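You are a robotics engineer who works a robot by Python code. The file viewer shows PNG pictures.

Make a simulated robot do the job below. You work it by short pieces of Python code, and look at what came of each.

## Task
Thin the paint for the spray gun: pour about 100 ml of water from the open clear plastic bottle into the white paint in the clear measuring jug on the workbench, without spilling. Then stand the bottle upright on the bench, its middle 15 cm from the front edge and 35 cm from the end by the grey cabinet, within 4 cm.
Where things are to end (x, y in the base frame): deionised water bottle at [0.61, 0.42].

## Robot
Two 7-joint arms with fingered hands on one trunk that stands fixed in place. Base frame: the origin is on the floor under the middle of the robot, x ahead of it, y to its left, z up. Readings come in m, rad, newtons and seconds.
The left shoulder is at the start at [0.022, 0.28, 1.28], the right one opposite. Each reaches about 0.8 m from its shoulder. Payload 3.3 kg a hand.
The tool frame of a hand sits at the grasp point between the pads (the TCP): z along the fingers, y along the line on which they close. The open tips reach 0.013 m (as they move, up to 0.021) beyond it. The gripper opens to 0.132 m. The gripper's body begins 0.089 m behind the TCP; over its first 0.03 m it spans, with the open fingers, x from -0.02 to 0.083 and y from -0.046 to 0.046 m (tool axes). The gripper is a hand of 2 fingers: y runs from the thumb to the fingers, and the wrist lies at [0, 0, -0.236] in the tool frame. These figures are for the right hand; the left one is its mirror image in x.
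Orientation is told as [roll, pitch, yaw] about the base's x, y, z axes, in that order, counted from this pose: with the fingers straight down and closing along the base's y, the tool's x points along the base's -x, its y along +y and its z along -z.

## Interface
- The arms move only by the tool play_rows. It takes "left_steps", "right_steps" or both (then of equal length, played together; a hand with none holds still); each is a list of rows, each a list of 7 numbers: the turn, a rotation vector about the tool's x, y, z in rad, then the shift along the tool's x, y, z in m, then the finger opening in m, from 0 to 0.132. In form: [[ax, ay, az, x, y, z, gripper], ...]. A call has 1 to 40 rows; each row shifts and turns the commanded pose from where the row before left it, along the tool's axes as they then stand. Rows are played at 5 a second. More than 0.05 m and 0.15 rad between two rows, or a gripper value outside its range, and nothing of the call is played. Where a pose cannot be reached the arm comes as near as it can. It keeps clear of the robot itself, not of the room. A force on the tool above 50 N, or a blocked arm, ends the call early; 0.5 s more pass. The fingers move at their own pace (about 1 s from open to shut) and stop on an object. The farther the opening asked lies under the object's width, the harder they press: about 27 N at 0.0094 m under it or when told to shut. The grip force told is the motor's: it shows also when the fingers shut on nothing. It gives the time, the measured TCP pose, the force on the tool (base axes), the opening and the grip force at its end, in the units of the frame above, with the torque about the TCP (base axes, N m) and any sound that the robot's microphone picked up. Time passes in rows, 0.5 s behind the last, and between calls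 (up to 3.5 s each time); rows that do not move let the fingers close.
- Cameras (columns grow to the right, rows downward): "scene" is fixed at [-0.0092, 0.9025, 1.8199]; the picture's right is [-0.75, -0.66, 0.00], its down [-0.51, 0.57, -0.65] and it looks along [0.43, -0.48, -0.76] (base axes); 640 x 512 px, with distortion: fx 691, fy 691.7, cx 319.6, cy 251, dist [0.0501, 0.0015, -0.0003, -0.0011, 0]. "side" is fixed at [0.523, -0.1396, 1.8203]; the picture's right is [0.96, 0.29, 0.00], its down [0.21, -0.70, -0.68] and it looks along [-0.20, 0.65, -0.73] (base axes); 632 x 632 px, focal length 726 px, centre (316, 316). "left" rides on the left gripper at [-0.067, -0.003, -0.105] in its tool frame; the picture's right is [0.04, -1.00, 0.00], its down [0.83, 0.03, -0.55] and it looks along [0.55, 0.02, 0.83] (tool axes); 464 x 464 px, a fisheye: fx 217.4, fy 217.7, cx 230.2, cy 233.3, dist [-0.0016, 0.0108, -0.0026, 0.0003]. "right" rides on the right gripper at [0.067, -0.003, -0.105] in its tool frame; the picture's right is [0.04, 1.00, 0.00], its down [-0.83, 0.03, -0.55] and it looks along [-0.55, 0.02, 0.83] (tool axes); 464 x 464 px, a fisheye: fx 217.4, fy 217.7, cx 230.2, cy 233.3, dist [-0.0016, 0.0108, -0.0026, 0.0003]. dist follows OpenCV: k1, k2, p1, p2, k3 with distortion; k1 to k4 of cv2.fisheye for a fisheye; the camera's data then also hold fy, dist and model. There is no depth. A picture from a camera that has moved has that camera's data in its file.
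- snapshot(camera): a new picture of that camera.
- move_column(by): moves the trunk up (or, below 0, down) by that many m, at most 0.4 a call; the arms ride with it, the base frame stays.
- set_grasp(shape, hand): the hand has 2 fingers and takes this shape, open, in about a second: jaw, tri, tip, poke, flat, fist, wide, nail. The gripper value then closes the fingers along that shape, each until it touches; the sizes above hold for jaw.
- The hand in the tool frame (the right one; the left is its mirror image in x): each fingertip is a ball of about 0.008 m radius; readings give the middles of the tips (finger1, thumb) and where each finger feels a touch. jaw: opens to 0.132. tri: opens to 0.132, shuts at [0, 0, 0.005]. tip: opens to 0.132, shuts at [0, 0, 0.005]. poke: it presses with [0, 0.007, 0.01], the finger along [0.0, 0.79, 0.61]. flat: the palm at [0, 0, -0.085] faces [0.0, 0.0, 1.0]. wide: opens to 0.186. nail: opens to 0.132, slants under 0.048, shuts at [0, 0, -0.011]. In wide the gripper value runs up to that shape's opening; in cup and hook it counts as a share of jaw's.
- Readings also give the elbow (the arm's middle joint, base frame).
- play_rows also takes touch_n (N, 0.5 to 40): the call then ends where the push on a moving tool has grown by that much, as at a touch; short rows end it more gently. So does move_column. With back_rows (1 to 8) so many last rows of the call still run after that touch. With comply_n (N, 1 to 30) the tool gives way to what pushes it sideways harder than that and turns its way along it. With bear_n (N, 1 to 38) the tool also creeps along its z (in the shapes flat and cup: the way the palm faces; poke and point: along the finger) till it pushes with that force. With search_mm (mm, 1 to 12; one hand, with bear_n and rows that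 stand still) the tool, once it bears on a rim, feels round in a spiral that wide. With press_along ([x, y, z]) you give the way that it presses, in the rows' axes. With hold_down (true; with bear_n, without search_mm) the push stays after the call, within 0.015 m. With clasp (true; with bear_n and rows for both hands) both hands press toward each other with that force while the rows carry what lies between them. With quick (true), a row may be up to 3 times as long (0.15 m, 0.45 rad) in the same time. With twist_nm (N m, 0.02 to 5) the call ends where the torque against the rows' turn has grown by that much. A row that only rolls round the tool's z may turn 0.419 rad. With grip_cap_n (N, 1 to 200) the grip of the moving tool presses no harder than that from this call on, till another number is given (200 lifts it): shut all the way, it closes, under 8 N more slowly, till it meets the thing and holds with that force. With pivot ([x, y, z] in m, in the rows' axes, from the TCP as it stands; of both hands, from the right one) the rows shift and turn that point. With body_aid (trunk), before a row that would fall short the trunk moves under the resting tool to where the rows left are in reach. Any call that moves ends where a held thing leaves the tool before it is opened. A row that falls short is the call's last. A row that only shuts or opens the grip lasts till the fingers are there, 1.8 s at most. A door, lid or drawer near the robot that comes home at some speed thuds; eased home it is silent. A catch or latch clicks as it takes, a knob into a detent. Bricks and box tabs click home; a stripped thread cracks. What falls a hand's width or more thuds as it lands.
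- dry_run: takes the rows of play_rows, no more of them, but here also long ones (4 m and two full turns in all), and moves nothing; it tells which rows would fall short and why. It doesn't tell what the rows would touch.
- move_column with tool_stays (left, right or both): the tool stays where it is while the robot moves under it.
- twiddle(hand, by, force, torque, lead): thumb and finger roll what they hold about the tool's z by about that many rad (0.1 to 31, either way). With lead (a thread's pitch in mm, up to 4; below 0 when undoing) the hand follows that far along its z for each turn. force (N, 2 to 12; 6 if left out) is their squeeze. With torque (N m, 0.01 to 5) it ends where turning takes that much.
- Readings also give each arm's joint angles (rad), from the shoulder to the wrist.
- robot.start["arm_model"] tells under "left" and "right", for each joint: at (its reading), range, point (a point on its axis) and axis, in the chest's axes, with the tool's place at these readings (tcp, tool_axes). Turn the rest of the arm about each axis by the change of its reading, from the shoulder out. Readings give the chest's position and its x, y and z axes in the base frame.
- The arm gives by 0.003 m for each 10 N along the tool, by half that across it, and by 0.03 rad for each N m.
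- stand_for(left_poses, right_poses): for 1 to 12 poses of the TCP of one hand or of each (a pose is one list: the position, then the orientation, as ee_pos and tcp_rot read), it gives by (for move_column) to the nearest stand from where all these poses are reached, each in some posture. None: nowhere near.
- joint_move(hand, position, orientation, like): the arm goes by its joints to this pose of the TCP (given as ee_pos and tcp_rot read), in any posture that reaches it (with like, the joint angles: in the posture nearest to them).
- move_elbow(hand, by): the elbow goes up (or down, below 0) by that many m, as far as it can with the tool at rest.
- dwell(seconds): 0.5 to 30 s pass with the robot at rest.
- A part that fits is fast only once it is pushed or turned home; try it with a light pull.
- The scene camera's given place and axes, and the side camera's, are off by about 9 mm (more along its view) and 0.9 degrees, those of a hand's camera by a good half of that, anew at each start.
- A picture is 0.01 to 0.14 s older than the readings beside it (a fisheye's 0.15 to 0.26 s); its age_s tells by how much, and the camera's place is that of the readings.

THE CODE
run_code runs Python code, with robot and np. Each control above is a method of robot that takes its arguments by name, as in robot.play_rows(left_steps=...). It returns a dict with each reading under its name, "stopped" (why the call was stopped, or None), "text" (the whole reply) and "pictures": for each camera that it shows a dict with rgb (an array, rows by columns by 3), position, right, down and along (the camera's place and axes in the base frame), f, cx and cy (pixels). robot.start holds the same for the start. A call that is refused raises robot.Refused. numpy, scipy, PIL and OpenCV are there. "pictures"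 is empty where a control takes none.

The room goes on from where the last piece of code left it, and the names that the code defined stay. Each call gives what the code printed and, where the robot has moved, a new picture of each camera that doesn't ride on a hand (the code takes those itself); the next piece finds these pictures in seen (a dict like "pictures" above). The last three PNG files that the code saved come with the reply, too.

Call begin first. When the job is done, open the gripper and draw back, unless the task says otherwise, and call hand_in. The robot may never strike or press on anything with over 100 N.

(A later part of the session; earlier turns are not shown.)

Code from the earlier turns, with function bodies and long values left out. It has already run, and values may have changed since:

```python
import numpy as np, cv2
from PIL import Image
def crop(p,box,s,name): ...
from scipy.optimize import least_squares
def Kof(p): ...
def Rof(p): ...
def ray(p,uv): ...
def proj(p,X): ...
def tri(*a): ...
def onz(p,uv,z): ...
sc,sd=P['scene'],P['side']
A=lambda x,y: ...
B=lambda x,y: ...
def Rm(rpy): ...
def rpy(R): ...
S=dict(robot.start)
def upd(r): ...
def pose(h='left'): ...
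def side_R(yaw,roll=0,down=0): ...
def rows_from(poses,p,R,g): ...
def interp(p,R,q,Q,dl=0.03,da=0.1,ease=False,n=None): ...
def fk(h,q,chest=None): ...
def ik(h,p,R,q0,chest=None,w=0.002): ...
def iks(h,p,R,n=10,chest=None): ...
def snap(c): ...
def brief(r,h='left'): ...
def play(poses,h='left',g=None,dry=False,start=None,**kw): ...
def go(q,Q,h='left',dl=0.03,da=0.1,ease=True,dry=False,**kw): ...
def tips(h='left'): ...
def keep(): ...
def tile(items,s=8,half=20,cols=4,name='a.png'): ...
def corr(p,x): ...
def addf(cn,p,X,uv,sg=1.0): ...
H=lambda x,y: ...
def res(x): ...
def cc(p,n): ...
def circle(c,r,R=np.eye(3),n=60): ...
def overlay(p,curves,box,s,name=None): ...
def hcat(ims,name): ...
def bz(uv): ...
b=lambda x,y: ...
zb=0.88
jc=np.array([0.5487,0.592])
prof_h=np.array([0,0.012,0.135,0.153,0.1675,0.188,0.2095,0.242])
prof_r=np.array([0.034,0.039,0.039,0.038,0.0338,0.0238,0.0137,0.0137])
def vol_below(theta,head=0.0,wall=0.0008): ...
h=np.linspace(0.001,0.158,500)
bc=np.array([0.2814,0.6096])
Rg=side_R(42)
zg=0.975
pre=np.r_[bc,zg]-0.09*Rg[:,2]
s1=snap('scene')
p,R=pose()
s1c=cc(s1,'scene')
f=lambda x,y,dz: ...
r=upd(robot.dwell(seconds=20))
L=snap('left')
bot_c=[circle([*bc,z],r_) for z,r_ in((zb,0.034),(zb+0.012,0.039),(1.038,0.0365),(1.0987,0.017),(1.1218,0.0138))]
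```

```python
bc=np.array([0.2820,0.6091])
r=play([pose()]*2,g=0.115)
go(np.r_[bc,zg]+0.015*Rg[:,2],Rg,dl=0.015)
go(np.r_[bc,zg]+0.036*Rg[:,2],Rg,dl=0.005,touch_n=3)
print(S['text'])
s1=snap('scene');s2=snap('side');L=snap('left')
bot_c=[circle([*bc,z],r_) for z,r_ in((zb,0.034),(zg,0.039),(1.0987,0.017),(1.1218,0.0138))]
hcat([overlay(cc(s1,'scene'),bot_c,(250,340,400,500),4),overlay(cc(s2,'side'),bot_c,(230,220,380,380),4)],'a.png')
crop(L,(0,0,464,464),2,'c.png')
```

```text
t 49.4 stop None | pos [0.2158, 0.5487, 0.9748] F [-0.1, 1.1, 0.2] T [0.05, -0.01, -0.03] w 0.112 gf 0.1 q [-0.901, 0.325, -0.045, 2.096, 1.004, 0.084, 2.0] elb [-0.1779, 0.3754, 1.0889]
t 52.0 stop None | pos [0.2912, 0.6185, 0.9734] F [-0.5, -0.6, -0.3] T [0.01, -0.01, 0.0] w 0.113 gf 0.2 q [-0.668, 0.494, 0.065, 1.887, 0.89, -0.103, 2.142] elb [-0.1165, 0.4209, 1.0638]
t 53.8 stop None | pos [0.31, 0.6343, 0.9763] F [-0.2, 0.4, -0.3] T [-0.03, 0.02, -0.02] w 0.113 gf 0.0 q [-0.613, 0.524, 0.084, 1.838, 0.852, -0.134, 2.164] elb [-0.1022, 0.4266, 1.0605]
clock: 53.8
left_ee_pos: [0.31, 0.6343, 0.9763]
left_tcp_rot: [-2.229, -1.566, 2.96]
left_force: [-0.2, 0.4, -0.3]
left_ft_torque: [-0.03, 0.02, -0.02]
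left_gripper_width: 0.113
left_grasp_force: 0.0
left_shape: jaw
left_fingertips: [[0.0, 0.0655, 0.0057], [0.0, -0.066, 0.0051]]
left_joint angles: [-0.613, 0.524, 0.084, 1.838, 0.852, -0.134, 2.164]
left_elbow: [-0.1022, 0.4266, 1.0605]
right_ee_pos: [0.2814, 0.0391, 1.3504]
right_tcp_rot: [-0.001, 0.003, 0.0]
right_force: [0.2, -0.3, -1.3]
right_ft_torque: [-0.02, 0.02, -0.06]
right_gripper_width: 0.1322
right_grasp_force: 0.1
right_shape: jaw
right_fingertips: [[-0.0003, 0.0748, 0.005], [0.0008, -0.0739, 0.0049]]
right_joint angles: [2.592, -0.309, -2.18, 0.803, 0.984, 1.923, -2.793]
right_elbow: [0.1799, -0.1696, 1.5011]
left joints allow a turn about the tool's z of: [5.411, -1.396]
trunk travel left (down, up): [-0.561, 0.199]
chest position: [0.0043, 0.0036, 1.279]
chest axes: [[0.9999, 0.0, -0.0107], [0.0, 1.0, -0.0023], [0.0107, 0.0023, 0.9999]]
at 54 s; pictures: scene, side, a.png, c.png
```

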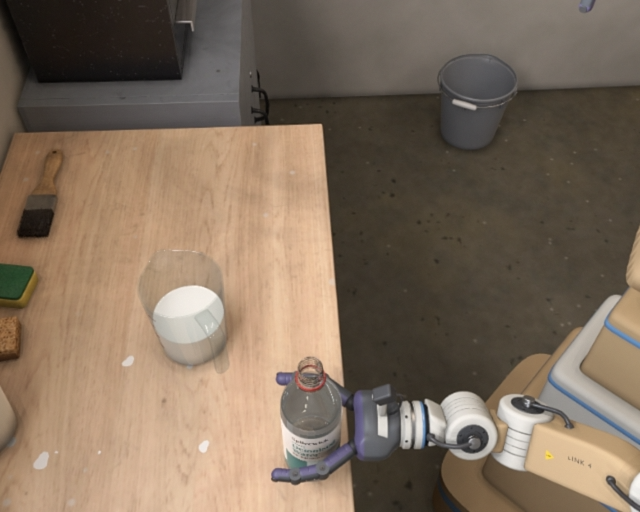

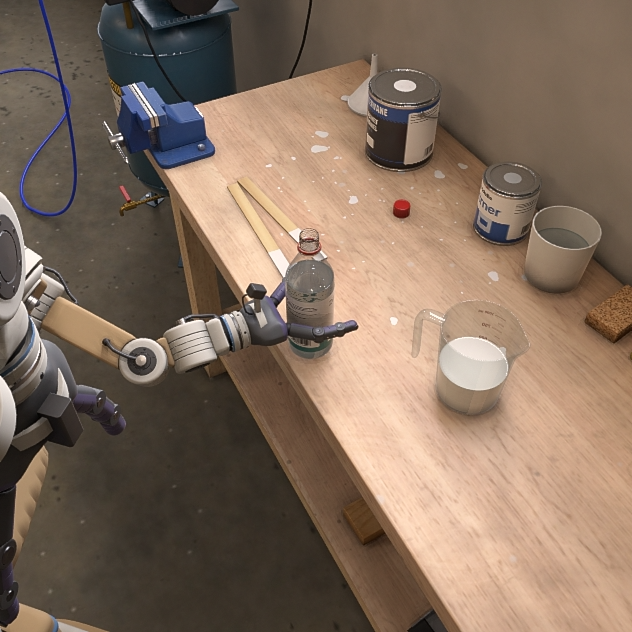

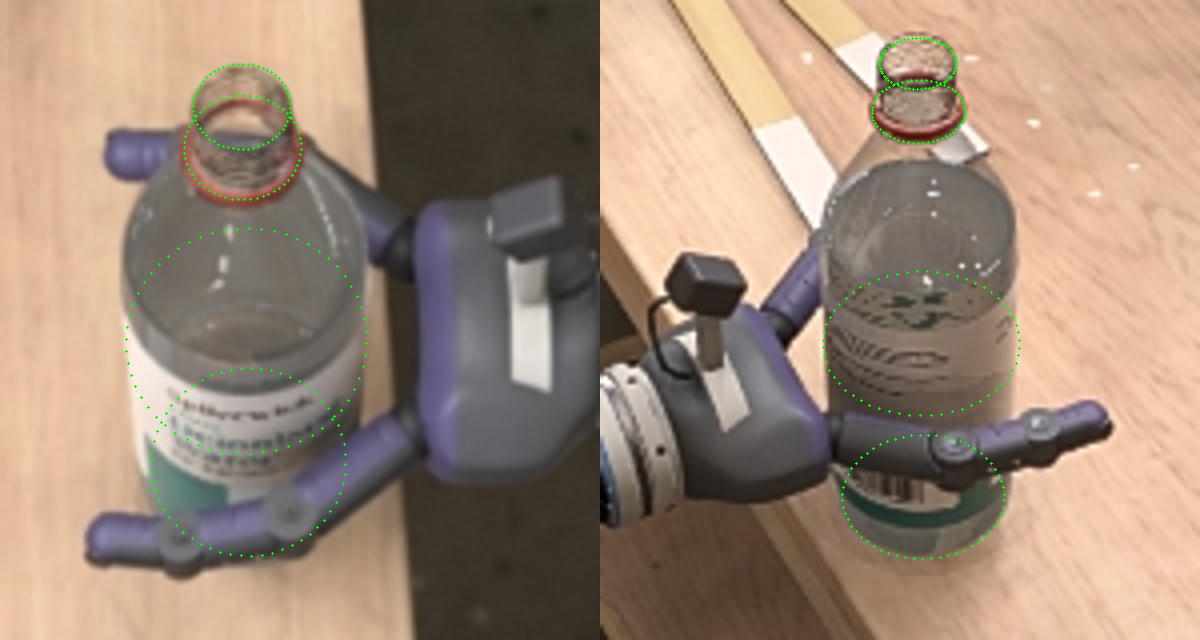

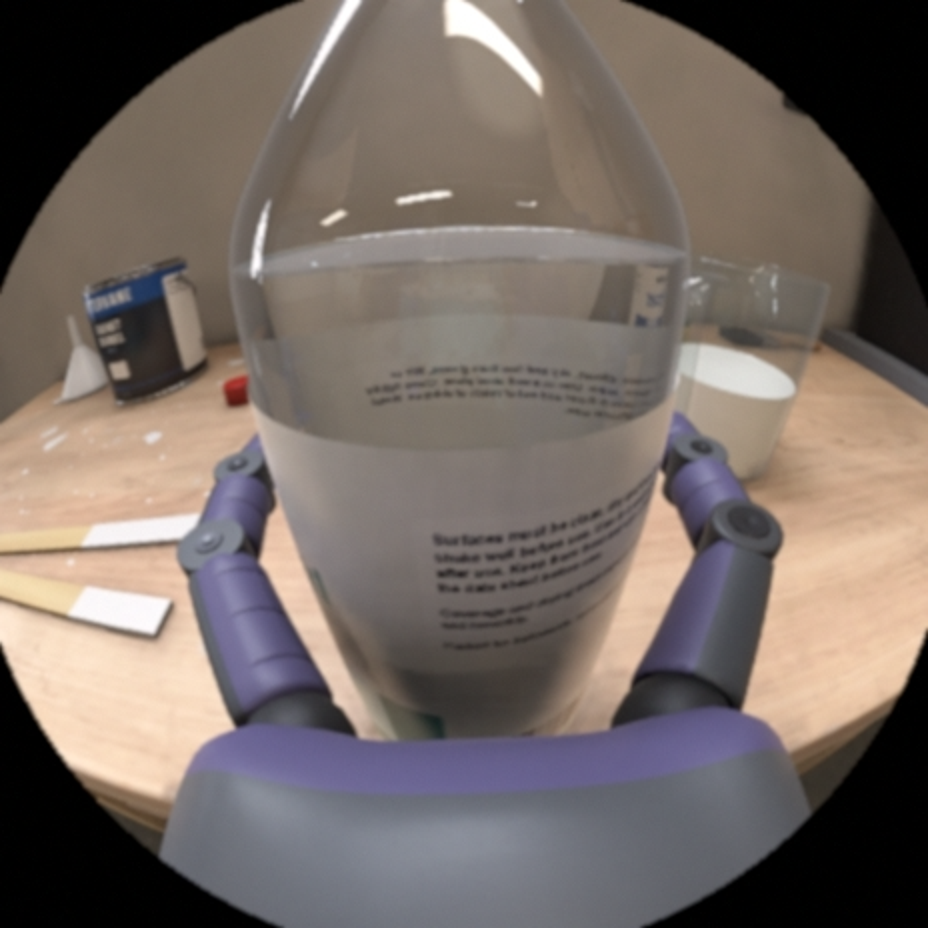

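```python
go(np.r_[bc,zg]+0.040*Rg[:,2],Rg,dl=0.003)
r=play([pose()]*2,g=0.09)
r=play([pose()]*8,g=0.0,grip_cap_n=5)
print(r['text'])
s1=snap('scene');s2=snap('side');L=snap('left')
hcat([overlay(cc(s1,'scene'),bot_c,(250,340,400,500),4),overlay(cc(s2,'side'),bot_c,(230,220,380,380),4)],'a.png')
crop(L,(0,0,464,464),2,'c.png')
```

```text
t 54.5 stop None | pos [0.3106, 0.6349, 0.9752] F [-0.2, 0.7, 0.1] T [-0.02, 0.01, -0.02] w 0.113 gf 0.1 q [-0.607, 0.531, 0.087, 1.831, 0.846, -0.14, 2.161] elb [-0.1018, 0.4318, 1.063]
t 56.0 stop None | pos [0.3105, 0.6346, 0.9751] F [0.4, -1.4, 0.0] T [0.01, 0.01, 0.03] w 0.0893 gf 0.1 q [-0.609, 0.531, 0.087, 1.833, 0.846, -0.14, 2.161] elb [-0.1018, 0.4318, 1.063]
t 60.6 stop None | pos [0.3103, 0.6347, 0.9748] F [-0.2, 2.4, 1.4] T [0.01, 0.06, -0.07] w 0.0367 gf 4.8 q [-0.611, 0.532, 0.087, 1.833, 0.845, -0.14, 2.162] elb [-0.1018, 0.4318, 1.063]
clock: 60.6
left_ee_pos: [0.3103, 0.6347, 0.9748]
left_tcp_rot: [1.583, -1.563, -0.852]
left_force: [-0.2, 2.4, 1.4]
left_mean force: [-0.6, 1.1, 0.66]
left_ft_torque: [0.01, 0.06, -0.07]
left_gripper_width: 0.0367
left_grasp_force: 4.8
left_shape: jaw
left_fingertips: [[0.0004, 0.0141, 0.0036], [0.0002, -0.0349, 0.0042]]
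left_touch: [[-0.0002, 0.031, -0.0278], [0.0001, -0.0373, -0.0251]]
left_joint angles: [-0.611, 0.532, 0.087, 1.833, 0.845, -0.14, 2.162]
left_elbow: [-0.1018, 0.4318, 1.063]
right_ee_pos: [0.2813, 0.0392, 1.3504]
right_tcp_rot: [-0.001, 0.003, 0.0]
right_force: [-0.4, 0.0, -0.4]
right_mean force: [-0.02, 0.0, -0.1]
right_ft_torque: [0.0, 0.01, 0.01]
right_gripper_width: 0.1322
right_grasp_force: 0.2
right_shape: jaw
right_fingertips: [[-0.0003, 0.0748, 0.005], [0.0008, -0.0739, 0.0049]]
right_joint angles: [2.592, -0.307, -2.182, 0.803, 0.984, 1.923, -2.793]
right_elbow: [0.1799, -0.1696, 1.5011]
left joints allow a turn about the tool's z of: [5.411, -1.396]
trunk travel left (down, up): [-0.561, 0.199]
chest position: [0.004, 0.0038, 1.279]
chest axes: [[0.9999, 0.0, -0.0104], [0.0, 1.0, -0.0025], [0.0104, 0.0025, 0.9999]]
at 61 s; pictures: scene, side, a.png, c.png
```

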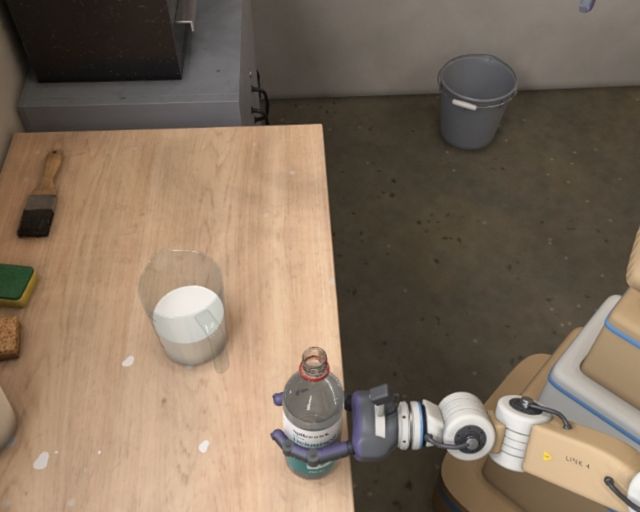

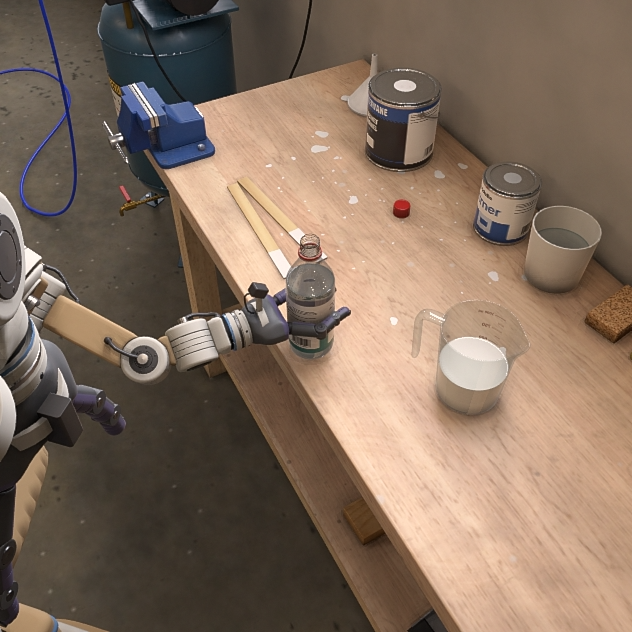

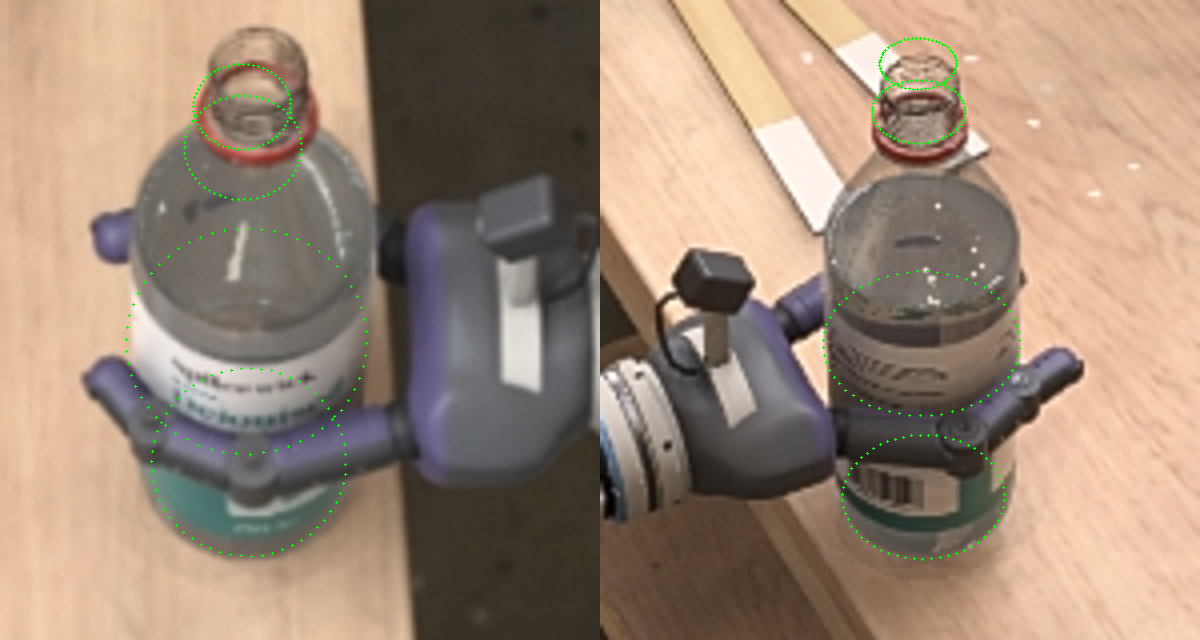

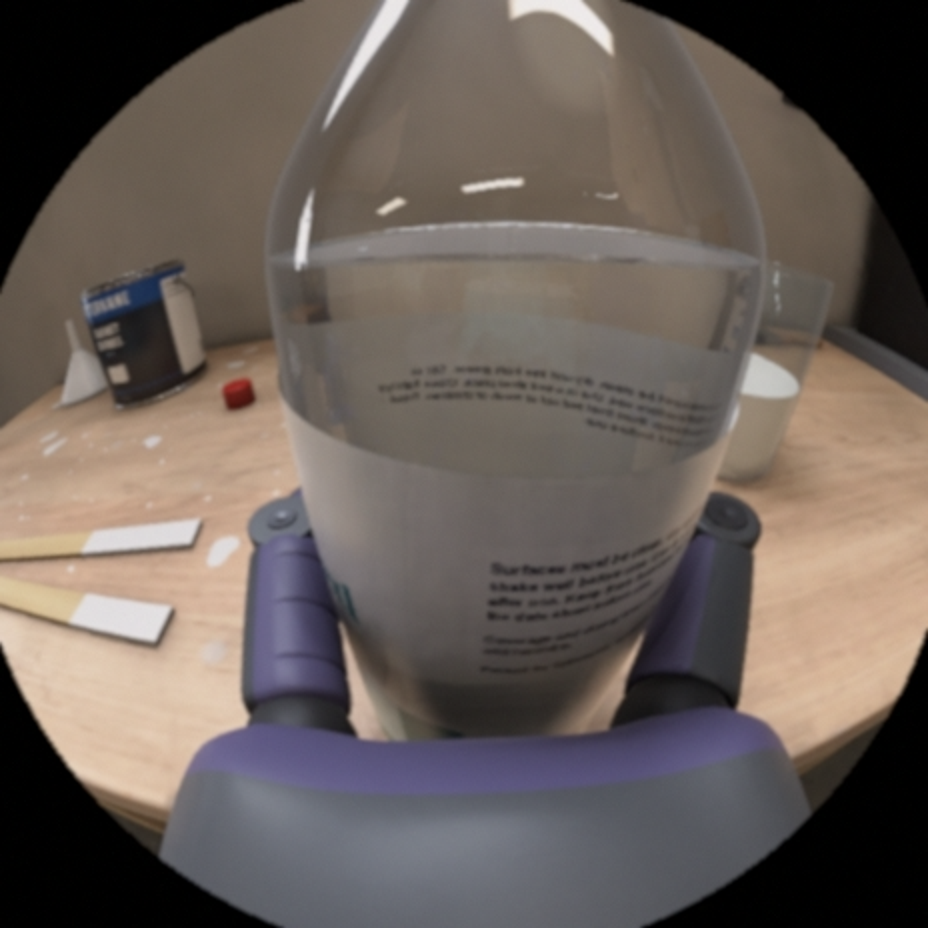

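```python
def ring_px(pic,guess,rad=14):
    im=pic['rgb'].astype(float); x0,y0=int(round(guess[0]))-rad-6,int(round(guess[1]))-rad-6
    sub=im[y0:y0+2*rad+13,x0:x0+2*rad+13]; red=(sub[...,0]-sub[...,1])/(sub[...,0]+sub[...,1]+1)
    ys,xs=np.nonzero(red>0.25); return np.c_[xs+x0,ys+y0]
T4=lambda o,x,y:(o[0]+x/4-.375,o[1]+y/4-.375)
m,e=tri((cc(s1,'scene'),T4((250,340),257,67)),(cc(s2,'side'),T4((230,220),921-600,82))); print(m,e,Rg.T@(m-np.r_[bc,1.1218]))
p,R=pose()
r=go(p+0.005*R[:,1]+0.002*R[:,2],Rg,dl=0.0015)
r=play([pose()]*4); print(r['left_fingertips'],r['left_touch'],r['left_mean force'])
s1=snap('scene');s2=snap('side');L=snap('left')
hcat([overlay(cc(s1,'scene'),bot_c,(250,340,400,500),4),overlay(cc(s2,'side'),bot_c,(230,220,380,380),4)],'a.png')
```

```text
[0.2867 0.5978 1.1237] [0.0001, 0.0001] [-0.0019 -0.0115 -0.0041]
t 62.0 stop None | pos [0.3095, 0.64, 0.9749] F [1.2, 1.2, -0.2] T [-0.01, -0.03, -0.02] w 0.0362 gf 4.9 q [-0.614, 0.532, 0.098, 1.826, 0.84, -0.14, 2.182] elb [-0.1008, 0.4317, 1.0619]
t 62.9 stop None | pos [0.3094, 0.6402, 0.9748] F [0.8, 0.7, 0.3] T [-0.02, -0.03, -0.02] w 0.0359 gf 4.7 q [-0.614, 0.532, 0.099, 1.826, 0.84, -0.141, 2.182] elb [-0.1008, 0.4317, 1.0619]
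[[-0.0002, 0.0123, 0.0032], [-0.0006, -0.0353, 0.0036]] [[0.0004, 0.0301, -0.0286], [-0.0005, -0.0387, -0.0252]] [0.22, 0.82, 0.17]
at 63 s; pictures: scene, side, a.png
```

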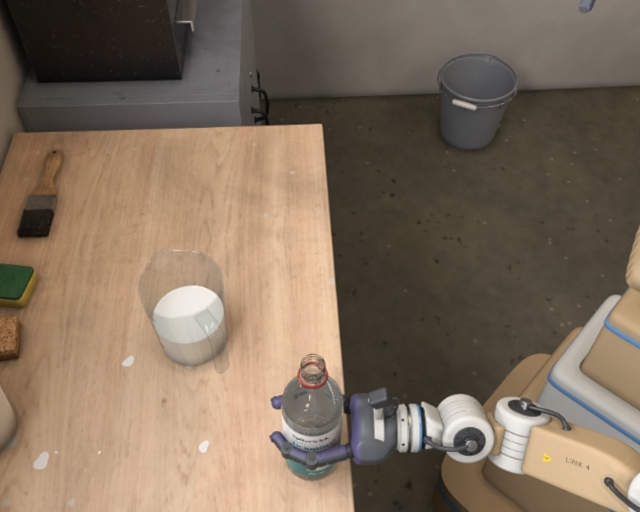

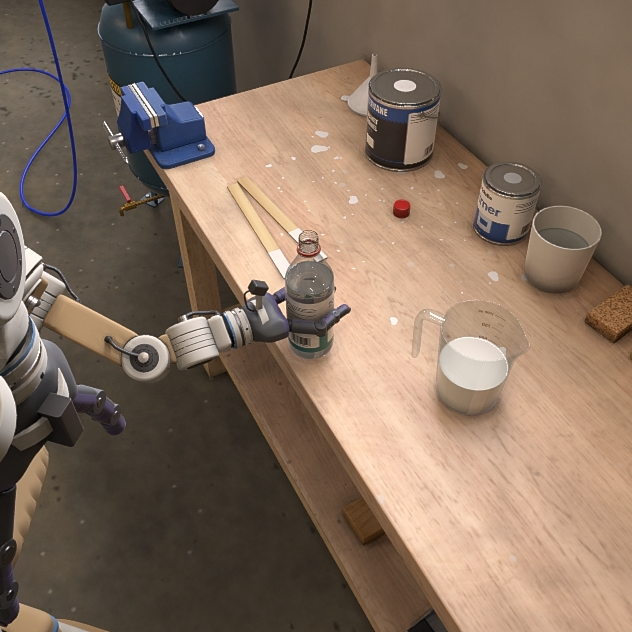

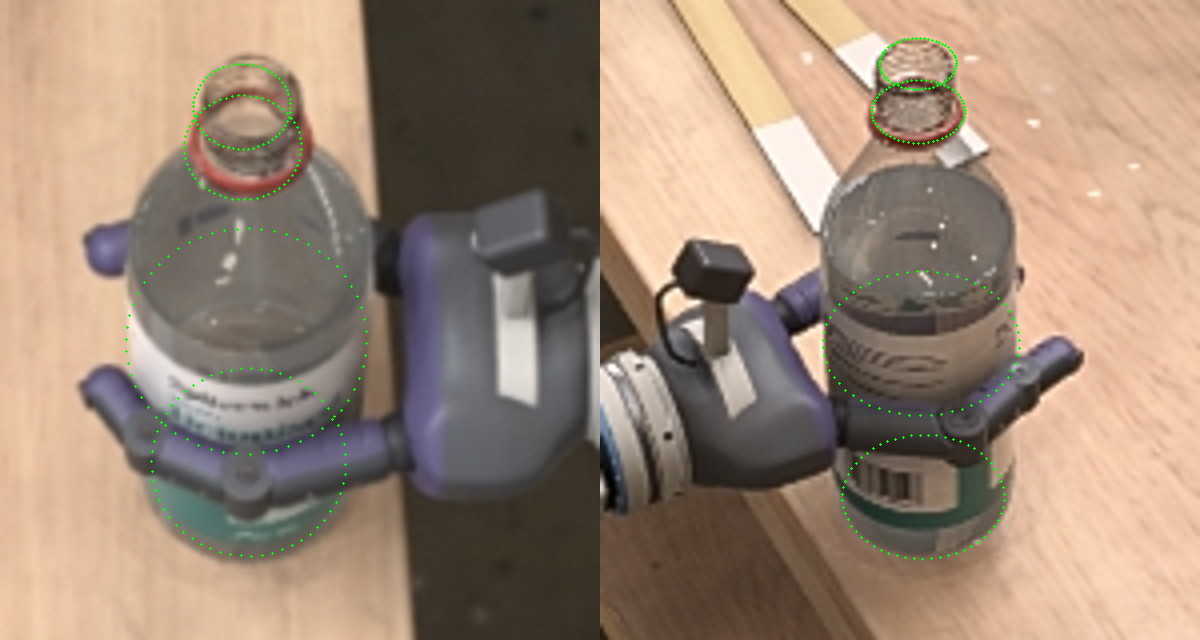

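```python
p,R=pose()
r=go(p+0.001*R[:,1]+0.001*R[:,2],Rg,dl=0.0015)
for cap in (10,16):
    r=play([pose()]*5,grip_cap_n=cap); print(r['left_fingertips'],r['left_touch'],r['left_mean force'])
s1=snap('scene');s2=snap('side');L=snap('left')
hcat([overlay(cc(s1,'scene'),bot_c,(250,340,400,500),4),overlay(cc(s2,'side'),bot_c,(230,220,380,380),4)],'a.png')
crop(L,(0,0,464,464),2,'c.png')
```

```text
t 63.8 stop None | pos [0.3098, 0.6417, 0.9749] F [1.0, 0.9, -0.9] T [-0.07, -0.09, -0.02] w 0.036 gf 5.4 q [-0.62, 0.541, 0.103, 1.822, 0.831, -0.138, 2.19] elb [-0.1006, 0.4326, 1.0644]
t 64.9 stop None | pos [0.3098, 0.642, 0.9749] F [0.3, 1.5, -0.5] T [-0.04, -0.06, 0.01] w 0.0334 gf 10.2 q [-0.621, 0.543, 0.103, 1.822, 0.829, -0.138, 2.19] elb [-0.1006, 0.4326, 1.0644]
[[0.0005, 0.0086, 0.0022], [0.0004, -0.0333, 0.004]] [[-0.0001, 0.0288, -0.0298], [-0.0001, -0.0365, -0.024]] [0.72, 1.47, -0.06]
t 66.0 stop None | pos [0.3097, 0.6421, 0.9749] F [0.3, 2.0, 0.6] T [-0.04, -0.06, -0.06] w 0.0303 gf 16.3 q [-0.621, 0.543, 0.105, 1.822, 0.829, -0.14, 2.19] elb [-0.1006, 0.4326, 1.0644]
[[-0.0002, 0.0061, 0.0013], [-0.0002, -0.03, 0.0026]] [[-0.0003, 0.0274, -0.0305], [-0.0001, -0.0353, -0.0236]] [0.7, 1.52, 0.31]
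at 66 s; pictures: scene, side, a.png, c.png
```

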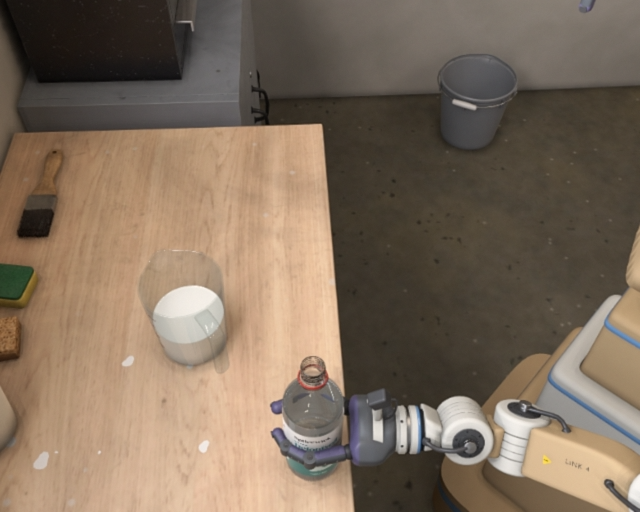

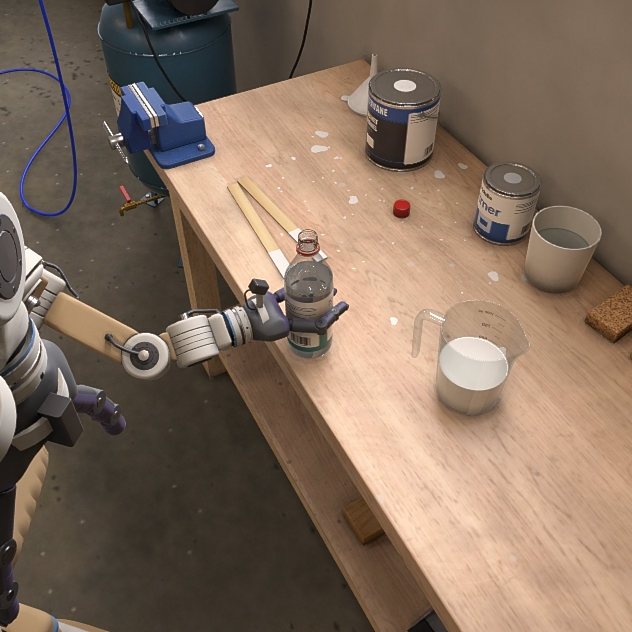

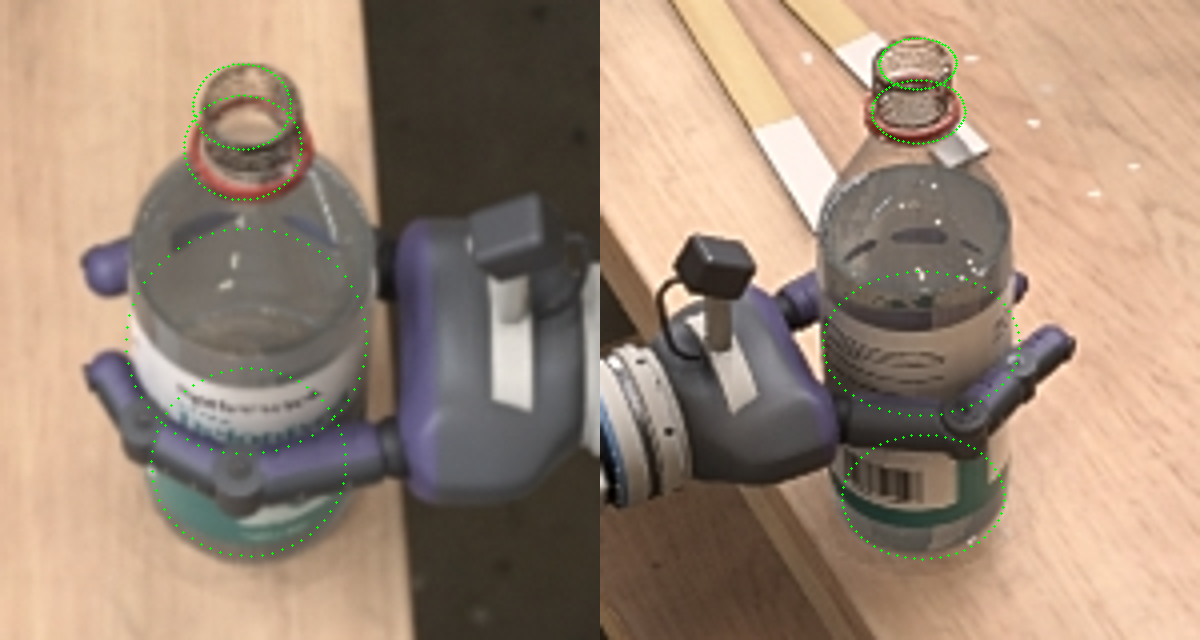

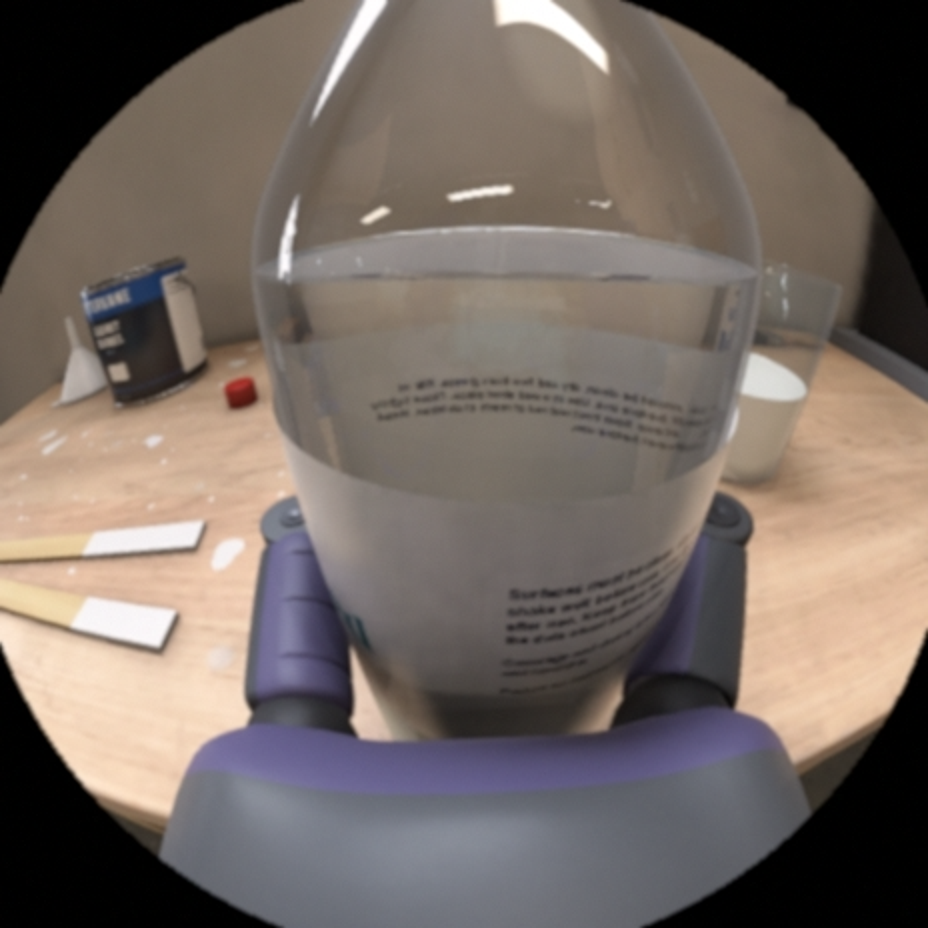

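```python
Lg=L; p_g,R_g=pose()
r=go(p_g+[0,0,0.04],Rg,dl=0.008)
r=upd(robot.dwell(seconds=1))
r=upd(robot.dwell(seconds=20)); print(r['left_mean force'],r['left_fingertips'],r['left_touch'],r['left_ft_torque']); W0=r['left_mean force']
mouth_t=R_g.T@(np.r_[bc,1.1218]-0.003*Rg[:,2]-p_g); base_t=R_g.T@(np.r_[bc,zb]-p_g); print(mouth_t,base_t)
def bot_curves(p,R,mt=None,bt=None):
    mt=mouth_t if mt is None else mt; bt=base_t if bt is None else bt
    m=p+R@mt;b_=p+R@bt;ax=(m-b_)/np.linalg.norm(m-b_); u=np.cross(ax,R[:,2]);u/=np.linalg.norm(u);F=np.c_[u,np.cross(ax,u),ax]
    return [circle(m-ax*(0.242-h),r_,F,n=40) for h,r_ in((0,0.034),(0.012,0.039),(0.153,0.038),(0.219,0.017),(0.242,0.0138))]
def view(name='a.png',extra=[],s=4,half=80):
    p,R=pose(); cs=bot_curves(p,R); ims=[];pics={}
    for n in('scene','side'):
        pic=cc(snap(n),n); pics[n]=pic; c=proj(pic,p+R@(mouth_t*0.6+base_t*0.4)).astype(int)
        ims.append(overlay(pic,cs+extra,(c[0]-half,c[1]-half,c[0]+half,c[1]+half),s))
    hcat(ims,name); return pics
view(); L=snap('left'); hcat([Image.fromarray(Lg['rgb']),Image.fromarray(L['rgb'])],'c.png')
```

```text
t 68.0 stop None | pos [0.3108, 0.6412, 1.0148] F [0.2, 0.3, -7.3] T [0.21, -0.19, -0.01] w 0.0302 gf 16.0 q [-0.677, 0.578, 0.162, 1.981, 0.838, -0.253, 2.138] elb [-0.1109, 0.4438, 1.0738]
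[0.02, 0.01, -6.69] [[-0.0004, 0.0068, 0.0014], [-0.0005, -0.0275, 0.003]] [[0.0001, 0.0279, -0.0307], [-0.0004, -0.0347, -0.0244]] [0.22, -0.18, -0.04]
[-0.1467 -0.0059 -0.0463] [ 0.0951 -0.0065 -0.0422]
at 89 s; pictures: scene, side, a.png, c.png
```

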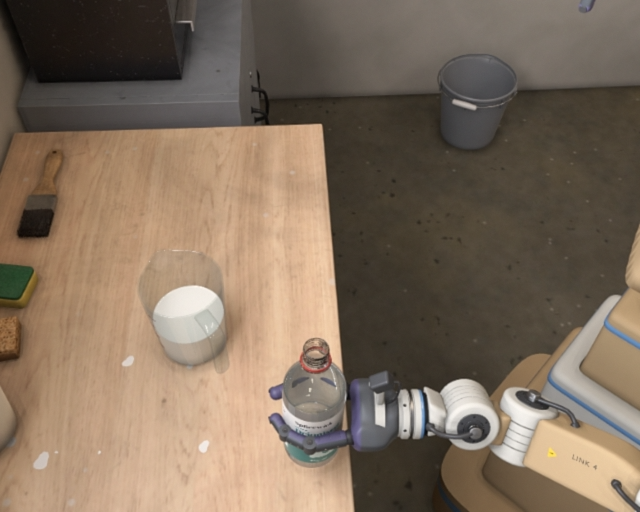

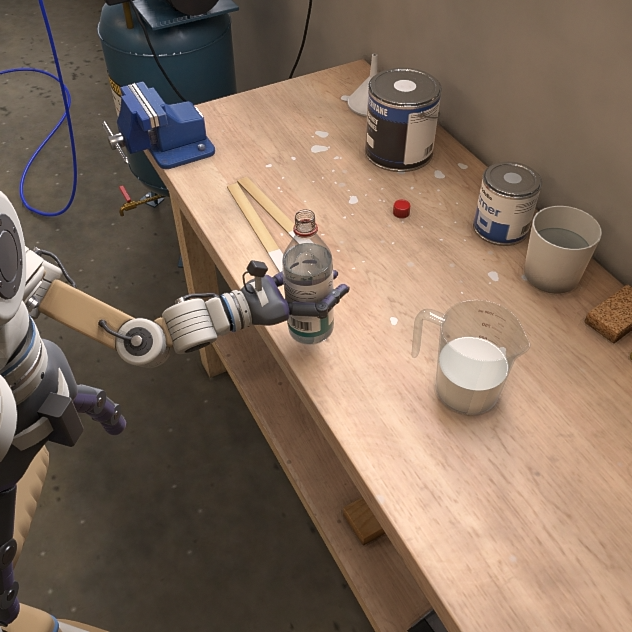

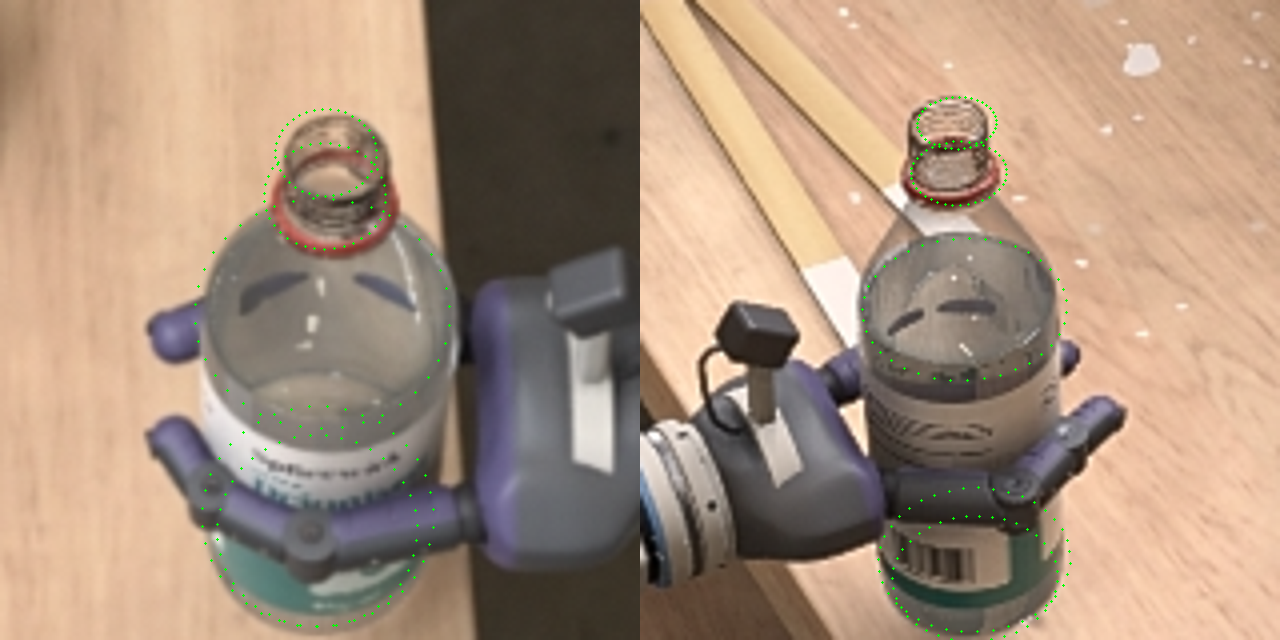

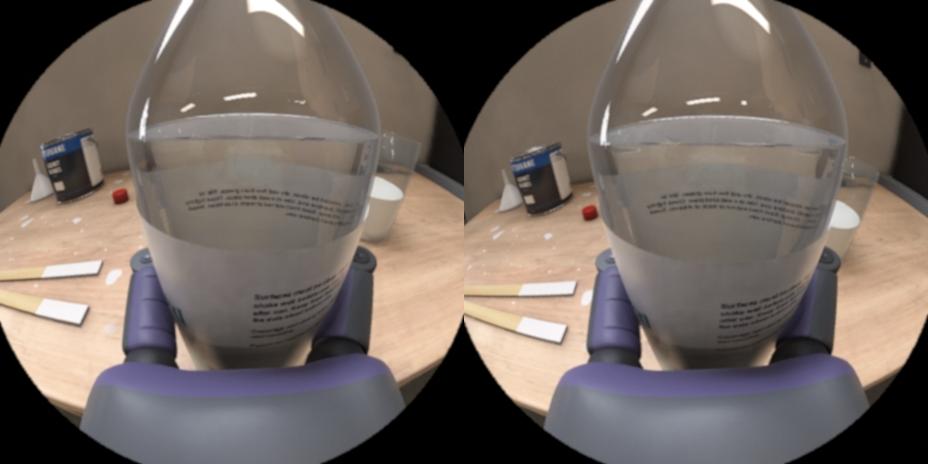

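```python
from scipy.ndimage import map_coordinates, gaussian_filter1d
def edge_pts(pic,c,z,r,angs,span=3.5):
    im=pic['rgb'].astype(float)[...,2]; X=np.c_[c[0]+r*np.cos(angs),c[1]+r*np.sin(angs),z+0*angs]
    uv=proj(pic,X); a2=angs+0.01; t=proj(pic,np.c_[c[0]+r*np.cos(a2),c[1]+r*np.sin(a2),z+0*angs])-uv
    n=np.c_[t[:,1],-t[:,0]]; n/=np.linalg.norm(n,axis=1)[:,None]; n*=np.sign(((uv-proj(pic,[*c,z]))*n).sum(1))[:,None]
    s=np.arange(-span,span+.01,0.1); Q=uv[:,None]+n[:,None]*s[None,:,None]
    v=map_coordinates(im,[Q[...,1],Q[...,0]],order=1); g=-gaussian_filter1d(v,6,axis=1,order=1,mode='nearest')
    k=g.argmax(1); return Q[np.arange(len(k)),k],g.max(1)*10
JF={}
for n,pic in(('scene',cc(sc,'scene')),('side',cc(sd,'side'))):
    E,gm=edge_pts(pic,jc,0.9464,0.052,np.linspace(0,2*np.pi,120,endpoint=False))
    X=onz(pic,E,0.9464)[:,:2]
    s=least_squares(lambda x:np.linalg.norm(X-x[:2],axis=1)-x[2],[*jc,.052],loss='soft_l1',f_scale=3e-4); JF[n]=s.x; print(n,s.x,np.median(abs(s.fun)),np.median(gm))
TAP=0.065
def level(pic,n,arc='near',half=55):
    c=JF[n][:2];r0=JF[n][2]; a0=np.arctan2(*(pic['position'][:2]-c)[::-1])+(np.pi if arc=='far' else 0)
    angs=a0+np.radians(np.linspace(-half,half,45)); im=pic['rgb'].astype(float)[...,2]
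    zs=np.arange(-0.003,0.022,0.0005); sco=[]
    for dz in zs:
        v=[]
        for dr in(-0.002,0.002):
            r=r0+TAP*dz+dr; uv=proj(pic,np.c_[c[0]+r*np.cos(angs),c[1]+r*np.sin(angs),0.9464+dz+0*angs]); v.append(map_coordinates(im,[uv[:,1],uv[:,0]],order=1))
        sco.append(np.median(v[0]-v[1]))
    dz=zs[np.argmax(sco)]
    E,gm=edge_pts(pic,c,0.9464+dz,r0+TAP*dz,angs,2.5)
    s=least_squares(lambda x:np.linalg.norm(onz(pic,E,0.9464+x[0])[:,:2]-c,axis=1)-r0-TAP*x[0],[dz],loss='soft_l1',f_scale=3e-4)
    return s.x[0]
ml=lambda dz:np.pi*(0.052+TAP*dz/2)**2*dz*1e6
for i in range(3):
    a_,b_=cc(snap('scene'),'scene'),cc(snap('side'),'side')
    print([round(ml(level(p_,n,arc)),1) for p_,n in((a_,'scene'),(b_,'side')) for arc in('near','far')])
# scale marks on the far wall (side picture)
pic=cc(sd,'side')
def oncone(pic,uv):
    d=ray(pic,uv);o=pic['position'];t=np.linspace(0.9,1.4,5000);X=o+t[:,None]*d
    f=np.linalg.norm(X[:,:2]-JF['side'][:2],axis=1)-(0.053+TAP*(X[:,2]-0.9464)); i=np.nonzero(np.diff(np.sign(f)))[0]; return X[i[-1]]
for n,(x,y) in {'1000':(1027,139),'875':(1030,175),'750':(1010,198),'625':(1011,237),'500':(980,251)}.items(): print(n,oncone(pic,(405+(x-550)/5-.4,290+y/5-.4)))
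# clearance
jc=(JF['scene'][:2]+JF['side'][:2])/2; print(jc)
mouth_t=np.array([-0.1455,-0.0045,-0.0485]); base_t=np.array([0.0963,-0.0055,-0.043])
YAW=30; ud=np.array([np.sin(np.radians(YAW)),-np.cos(np.radians(YAW)),0])
ha=np.radians(168); hd=np.array([np.cos(ha),np.sin(ha),0])
obst=np.vstack([circle([*jc,1.025],0.059,n=90),circle([*jc,1.0],0.058,n=90)]+[np.r_[jc,1.022]+hd*t+np.cross(hd,[0,0,1])*w for t in np.linspace(.058,.102,10) for w in(-.01,0,.01)]+[np.r_[jc,z_]+hd*.102 for z_ in np.linspace(.91,1.02,10)])
def pour_pose(th,u,z):
    R=side_R(YAW,th); lip=np.r_[jc,z]+u*ud; return lip-R@(mouth_t+[0,-0.0137,0]),R
def clear(p,R):
    Y=(obst-p)@R; ax=(mouth_t-base_t)/np.linalg.norm(mouth_t-base_t); h=(Y-base_t)@ax; rad=np.linalg.norm(Y-base_t-np.outer(h,ax),axis=1)
    hh=np.linspace(0,.242,122); rr=np.interp(hh,prof_h,prof_r); rr[abs(hh-.219)<.003]=.0175
    db=np.hypot(h[:,None]-hh,np.maximum(rad[:,None]-rr,0)).min()
    box=lambda lo,hi:np.linalg.norm(np.maximum(np.maximum(np.array(lo)-Y,Y-np.array(hi)),0),axis=1).min()
    return db,min(box([-.085,-.02,-.135],[0,.02,-.095]),box([-.025,-.062,-.2],[.025,.062,.013])),(p+R@base_t)[2]-0.039*np.sqrt(1-R[2,0]**2)-zb
for th in(30,45,55,60,65,70,75,80):
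    for z in np.arange(1.04,1.3,0.001):
        c=clear(*pour_pose(th,-0.015,z))
        if c[0]>0.012 and c[2]>0.02: print(th,round(z,3),np.round(c,3),pour_pose(th,-0.015,z)[0]);break
```

```text
scene [0.5506 0.5915 0.0526] 0.00018372513220243566 28.633644521283514
side [0.5484 0.5929 0.0522] 0.00017431955730548218 46.088753256573995
[np.float64(0.6), np.float64(0.3), np.float64(-0.7), np.float64(1.2)]
[np.float64(1.3), np.float64(0.4), np.float64(-0.7), np.float64(1.1)]
[np.float64(0.9), np.float64(0.4), np.float64(-0.7), np.float64(1.2)]
1000 [0.5722 0.6443 1.0022]
875 [0.5757 0.6416 0.9898]
750 [0.5719 0.6426 0.9768]
625 [0.5752 0.6399 0.9625]
500 [0.5674 0.6426 0.95  ]
[0.5495 0.5922]
30 1.177 [0.012 0.    0.074] [0.5398 0.7061 1.0601]
45 1.122 [0.012 0.002 0.052] [0.5262 0.7297 1.032 ]
55 1.097 [0.012 0.021 0.057] [0.5192 0.7417 1.0285]
60 1.087 [0.012 0.024 0.063] [0.5165 0.7465 1.03  ]
65 1.076 [0.012 0.021 0.07 ] [0.5143 0.7503 1.031 ]
70 1.068 [0.013 0.021 0.081] [0.5126 0.7532 1.0353]
75 1.061 [0.013 0.02  0.093] [0.5114 0.7552 1.0409]
80 1.055 [0.013 0.02  0.107] [0.5108 0.7563 1.0477]
at 89 s; pictures: none, as the robot has not moved
```

```python
p,R=pose()
w1=(np.array([0.36,0.70,1.07]),side_R(36)); w2=(np.array([0.507,0.762,1.075]),side_R(YAW)); w3=(w2[0],side_R(YAW,45))
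path=interp(p,R,*w1,dl=0.015,ease=True)+interp(*w1,*w2,dl=0.015,ease=True)
path2=interp(*w2,*w3,da=0.06,ease=True)
print(np.min([clear(*x)[:2] for x in path+path2],axis=0))
r=play([w1,w2,w3,pour_pose(60,-.015,1.095),pour_pose(75,-.015,1.063),pour_pose(84,-.015,1.055)],dry=True)
if 'would fall short' not in r['text']:
    play(path); play(path2); r=upd(robot.dwell(seconds=2)); print(r['left_mean force'],r['left_fingertips'],r['left_touch'],r['left_ft_torque'])
    pics=view(); L=snap('left'); crop(L,(0,0,464,464),2,'c.png')
```

```text
[0.0549 0.0399]
every row is in reach
left fingertips at the last pose, as now bent (base frame): [[0.511, 0.759, 1.064], [0.514, 0.756, 1.029]]
t 94.4 stop None | pos [0.5047, 0.7633, 1.0753] F [0.3, 0.3, -5.9] T [0.17, -0.22, -0.01] w 0.0287 gf 16.6 q [0.07, 0.984, -0.002, 1.173, 0.246, -0.077, 2.578] elb [0.0615, 0.5232, 1.1226]
t 98.8 stop None | pos [0.5083, 0.7622, 1.0737] F [0.4, 0.1, -7.1] T [0.16, -0.27, 0.03] w 0.0285 gf 16.2 q [0.122, 1.108, -0.288, 1.145, 0.389, -0.119, 2.004] elb [0.0666, 0.5382, 1.1471]
[0.2, 0.2, -6.7] [[-0.0004, 0.0068, 0.0014], [-0.0005, -0.0275, 0.003]] [[0.0003, 0.0284, -0.0299], [-0.0001, -0.0351, -0.0249]] [0.12, -0.26, 0.03]
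at 101 s; pictures: scene, side, a.png, c.png
```

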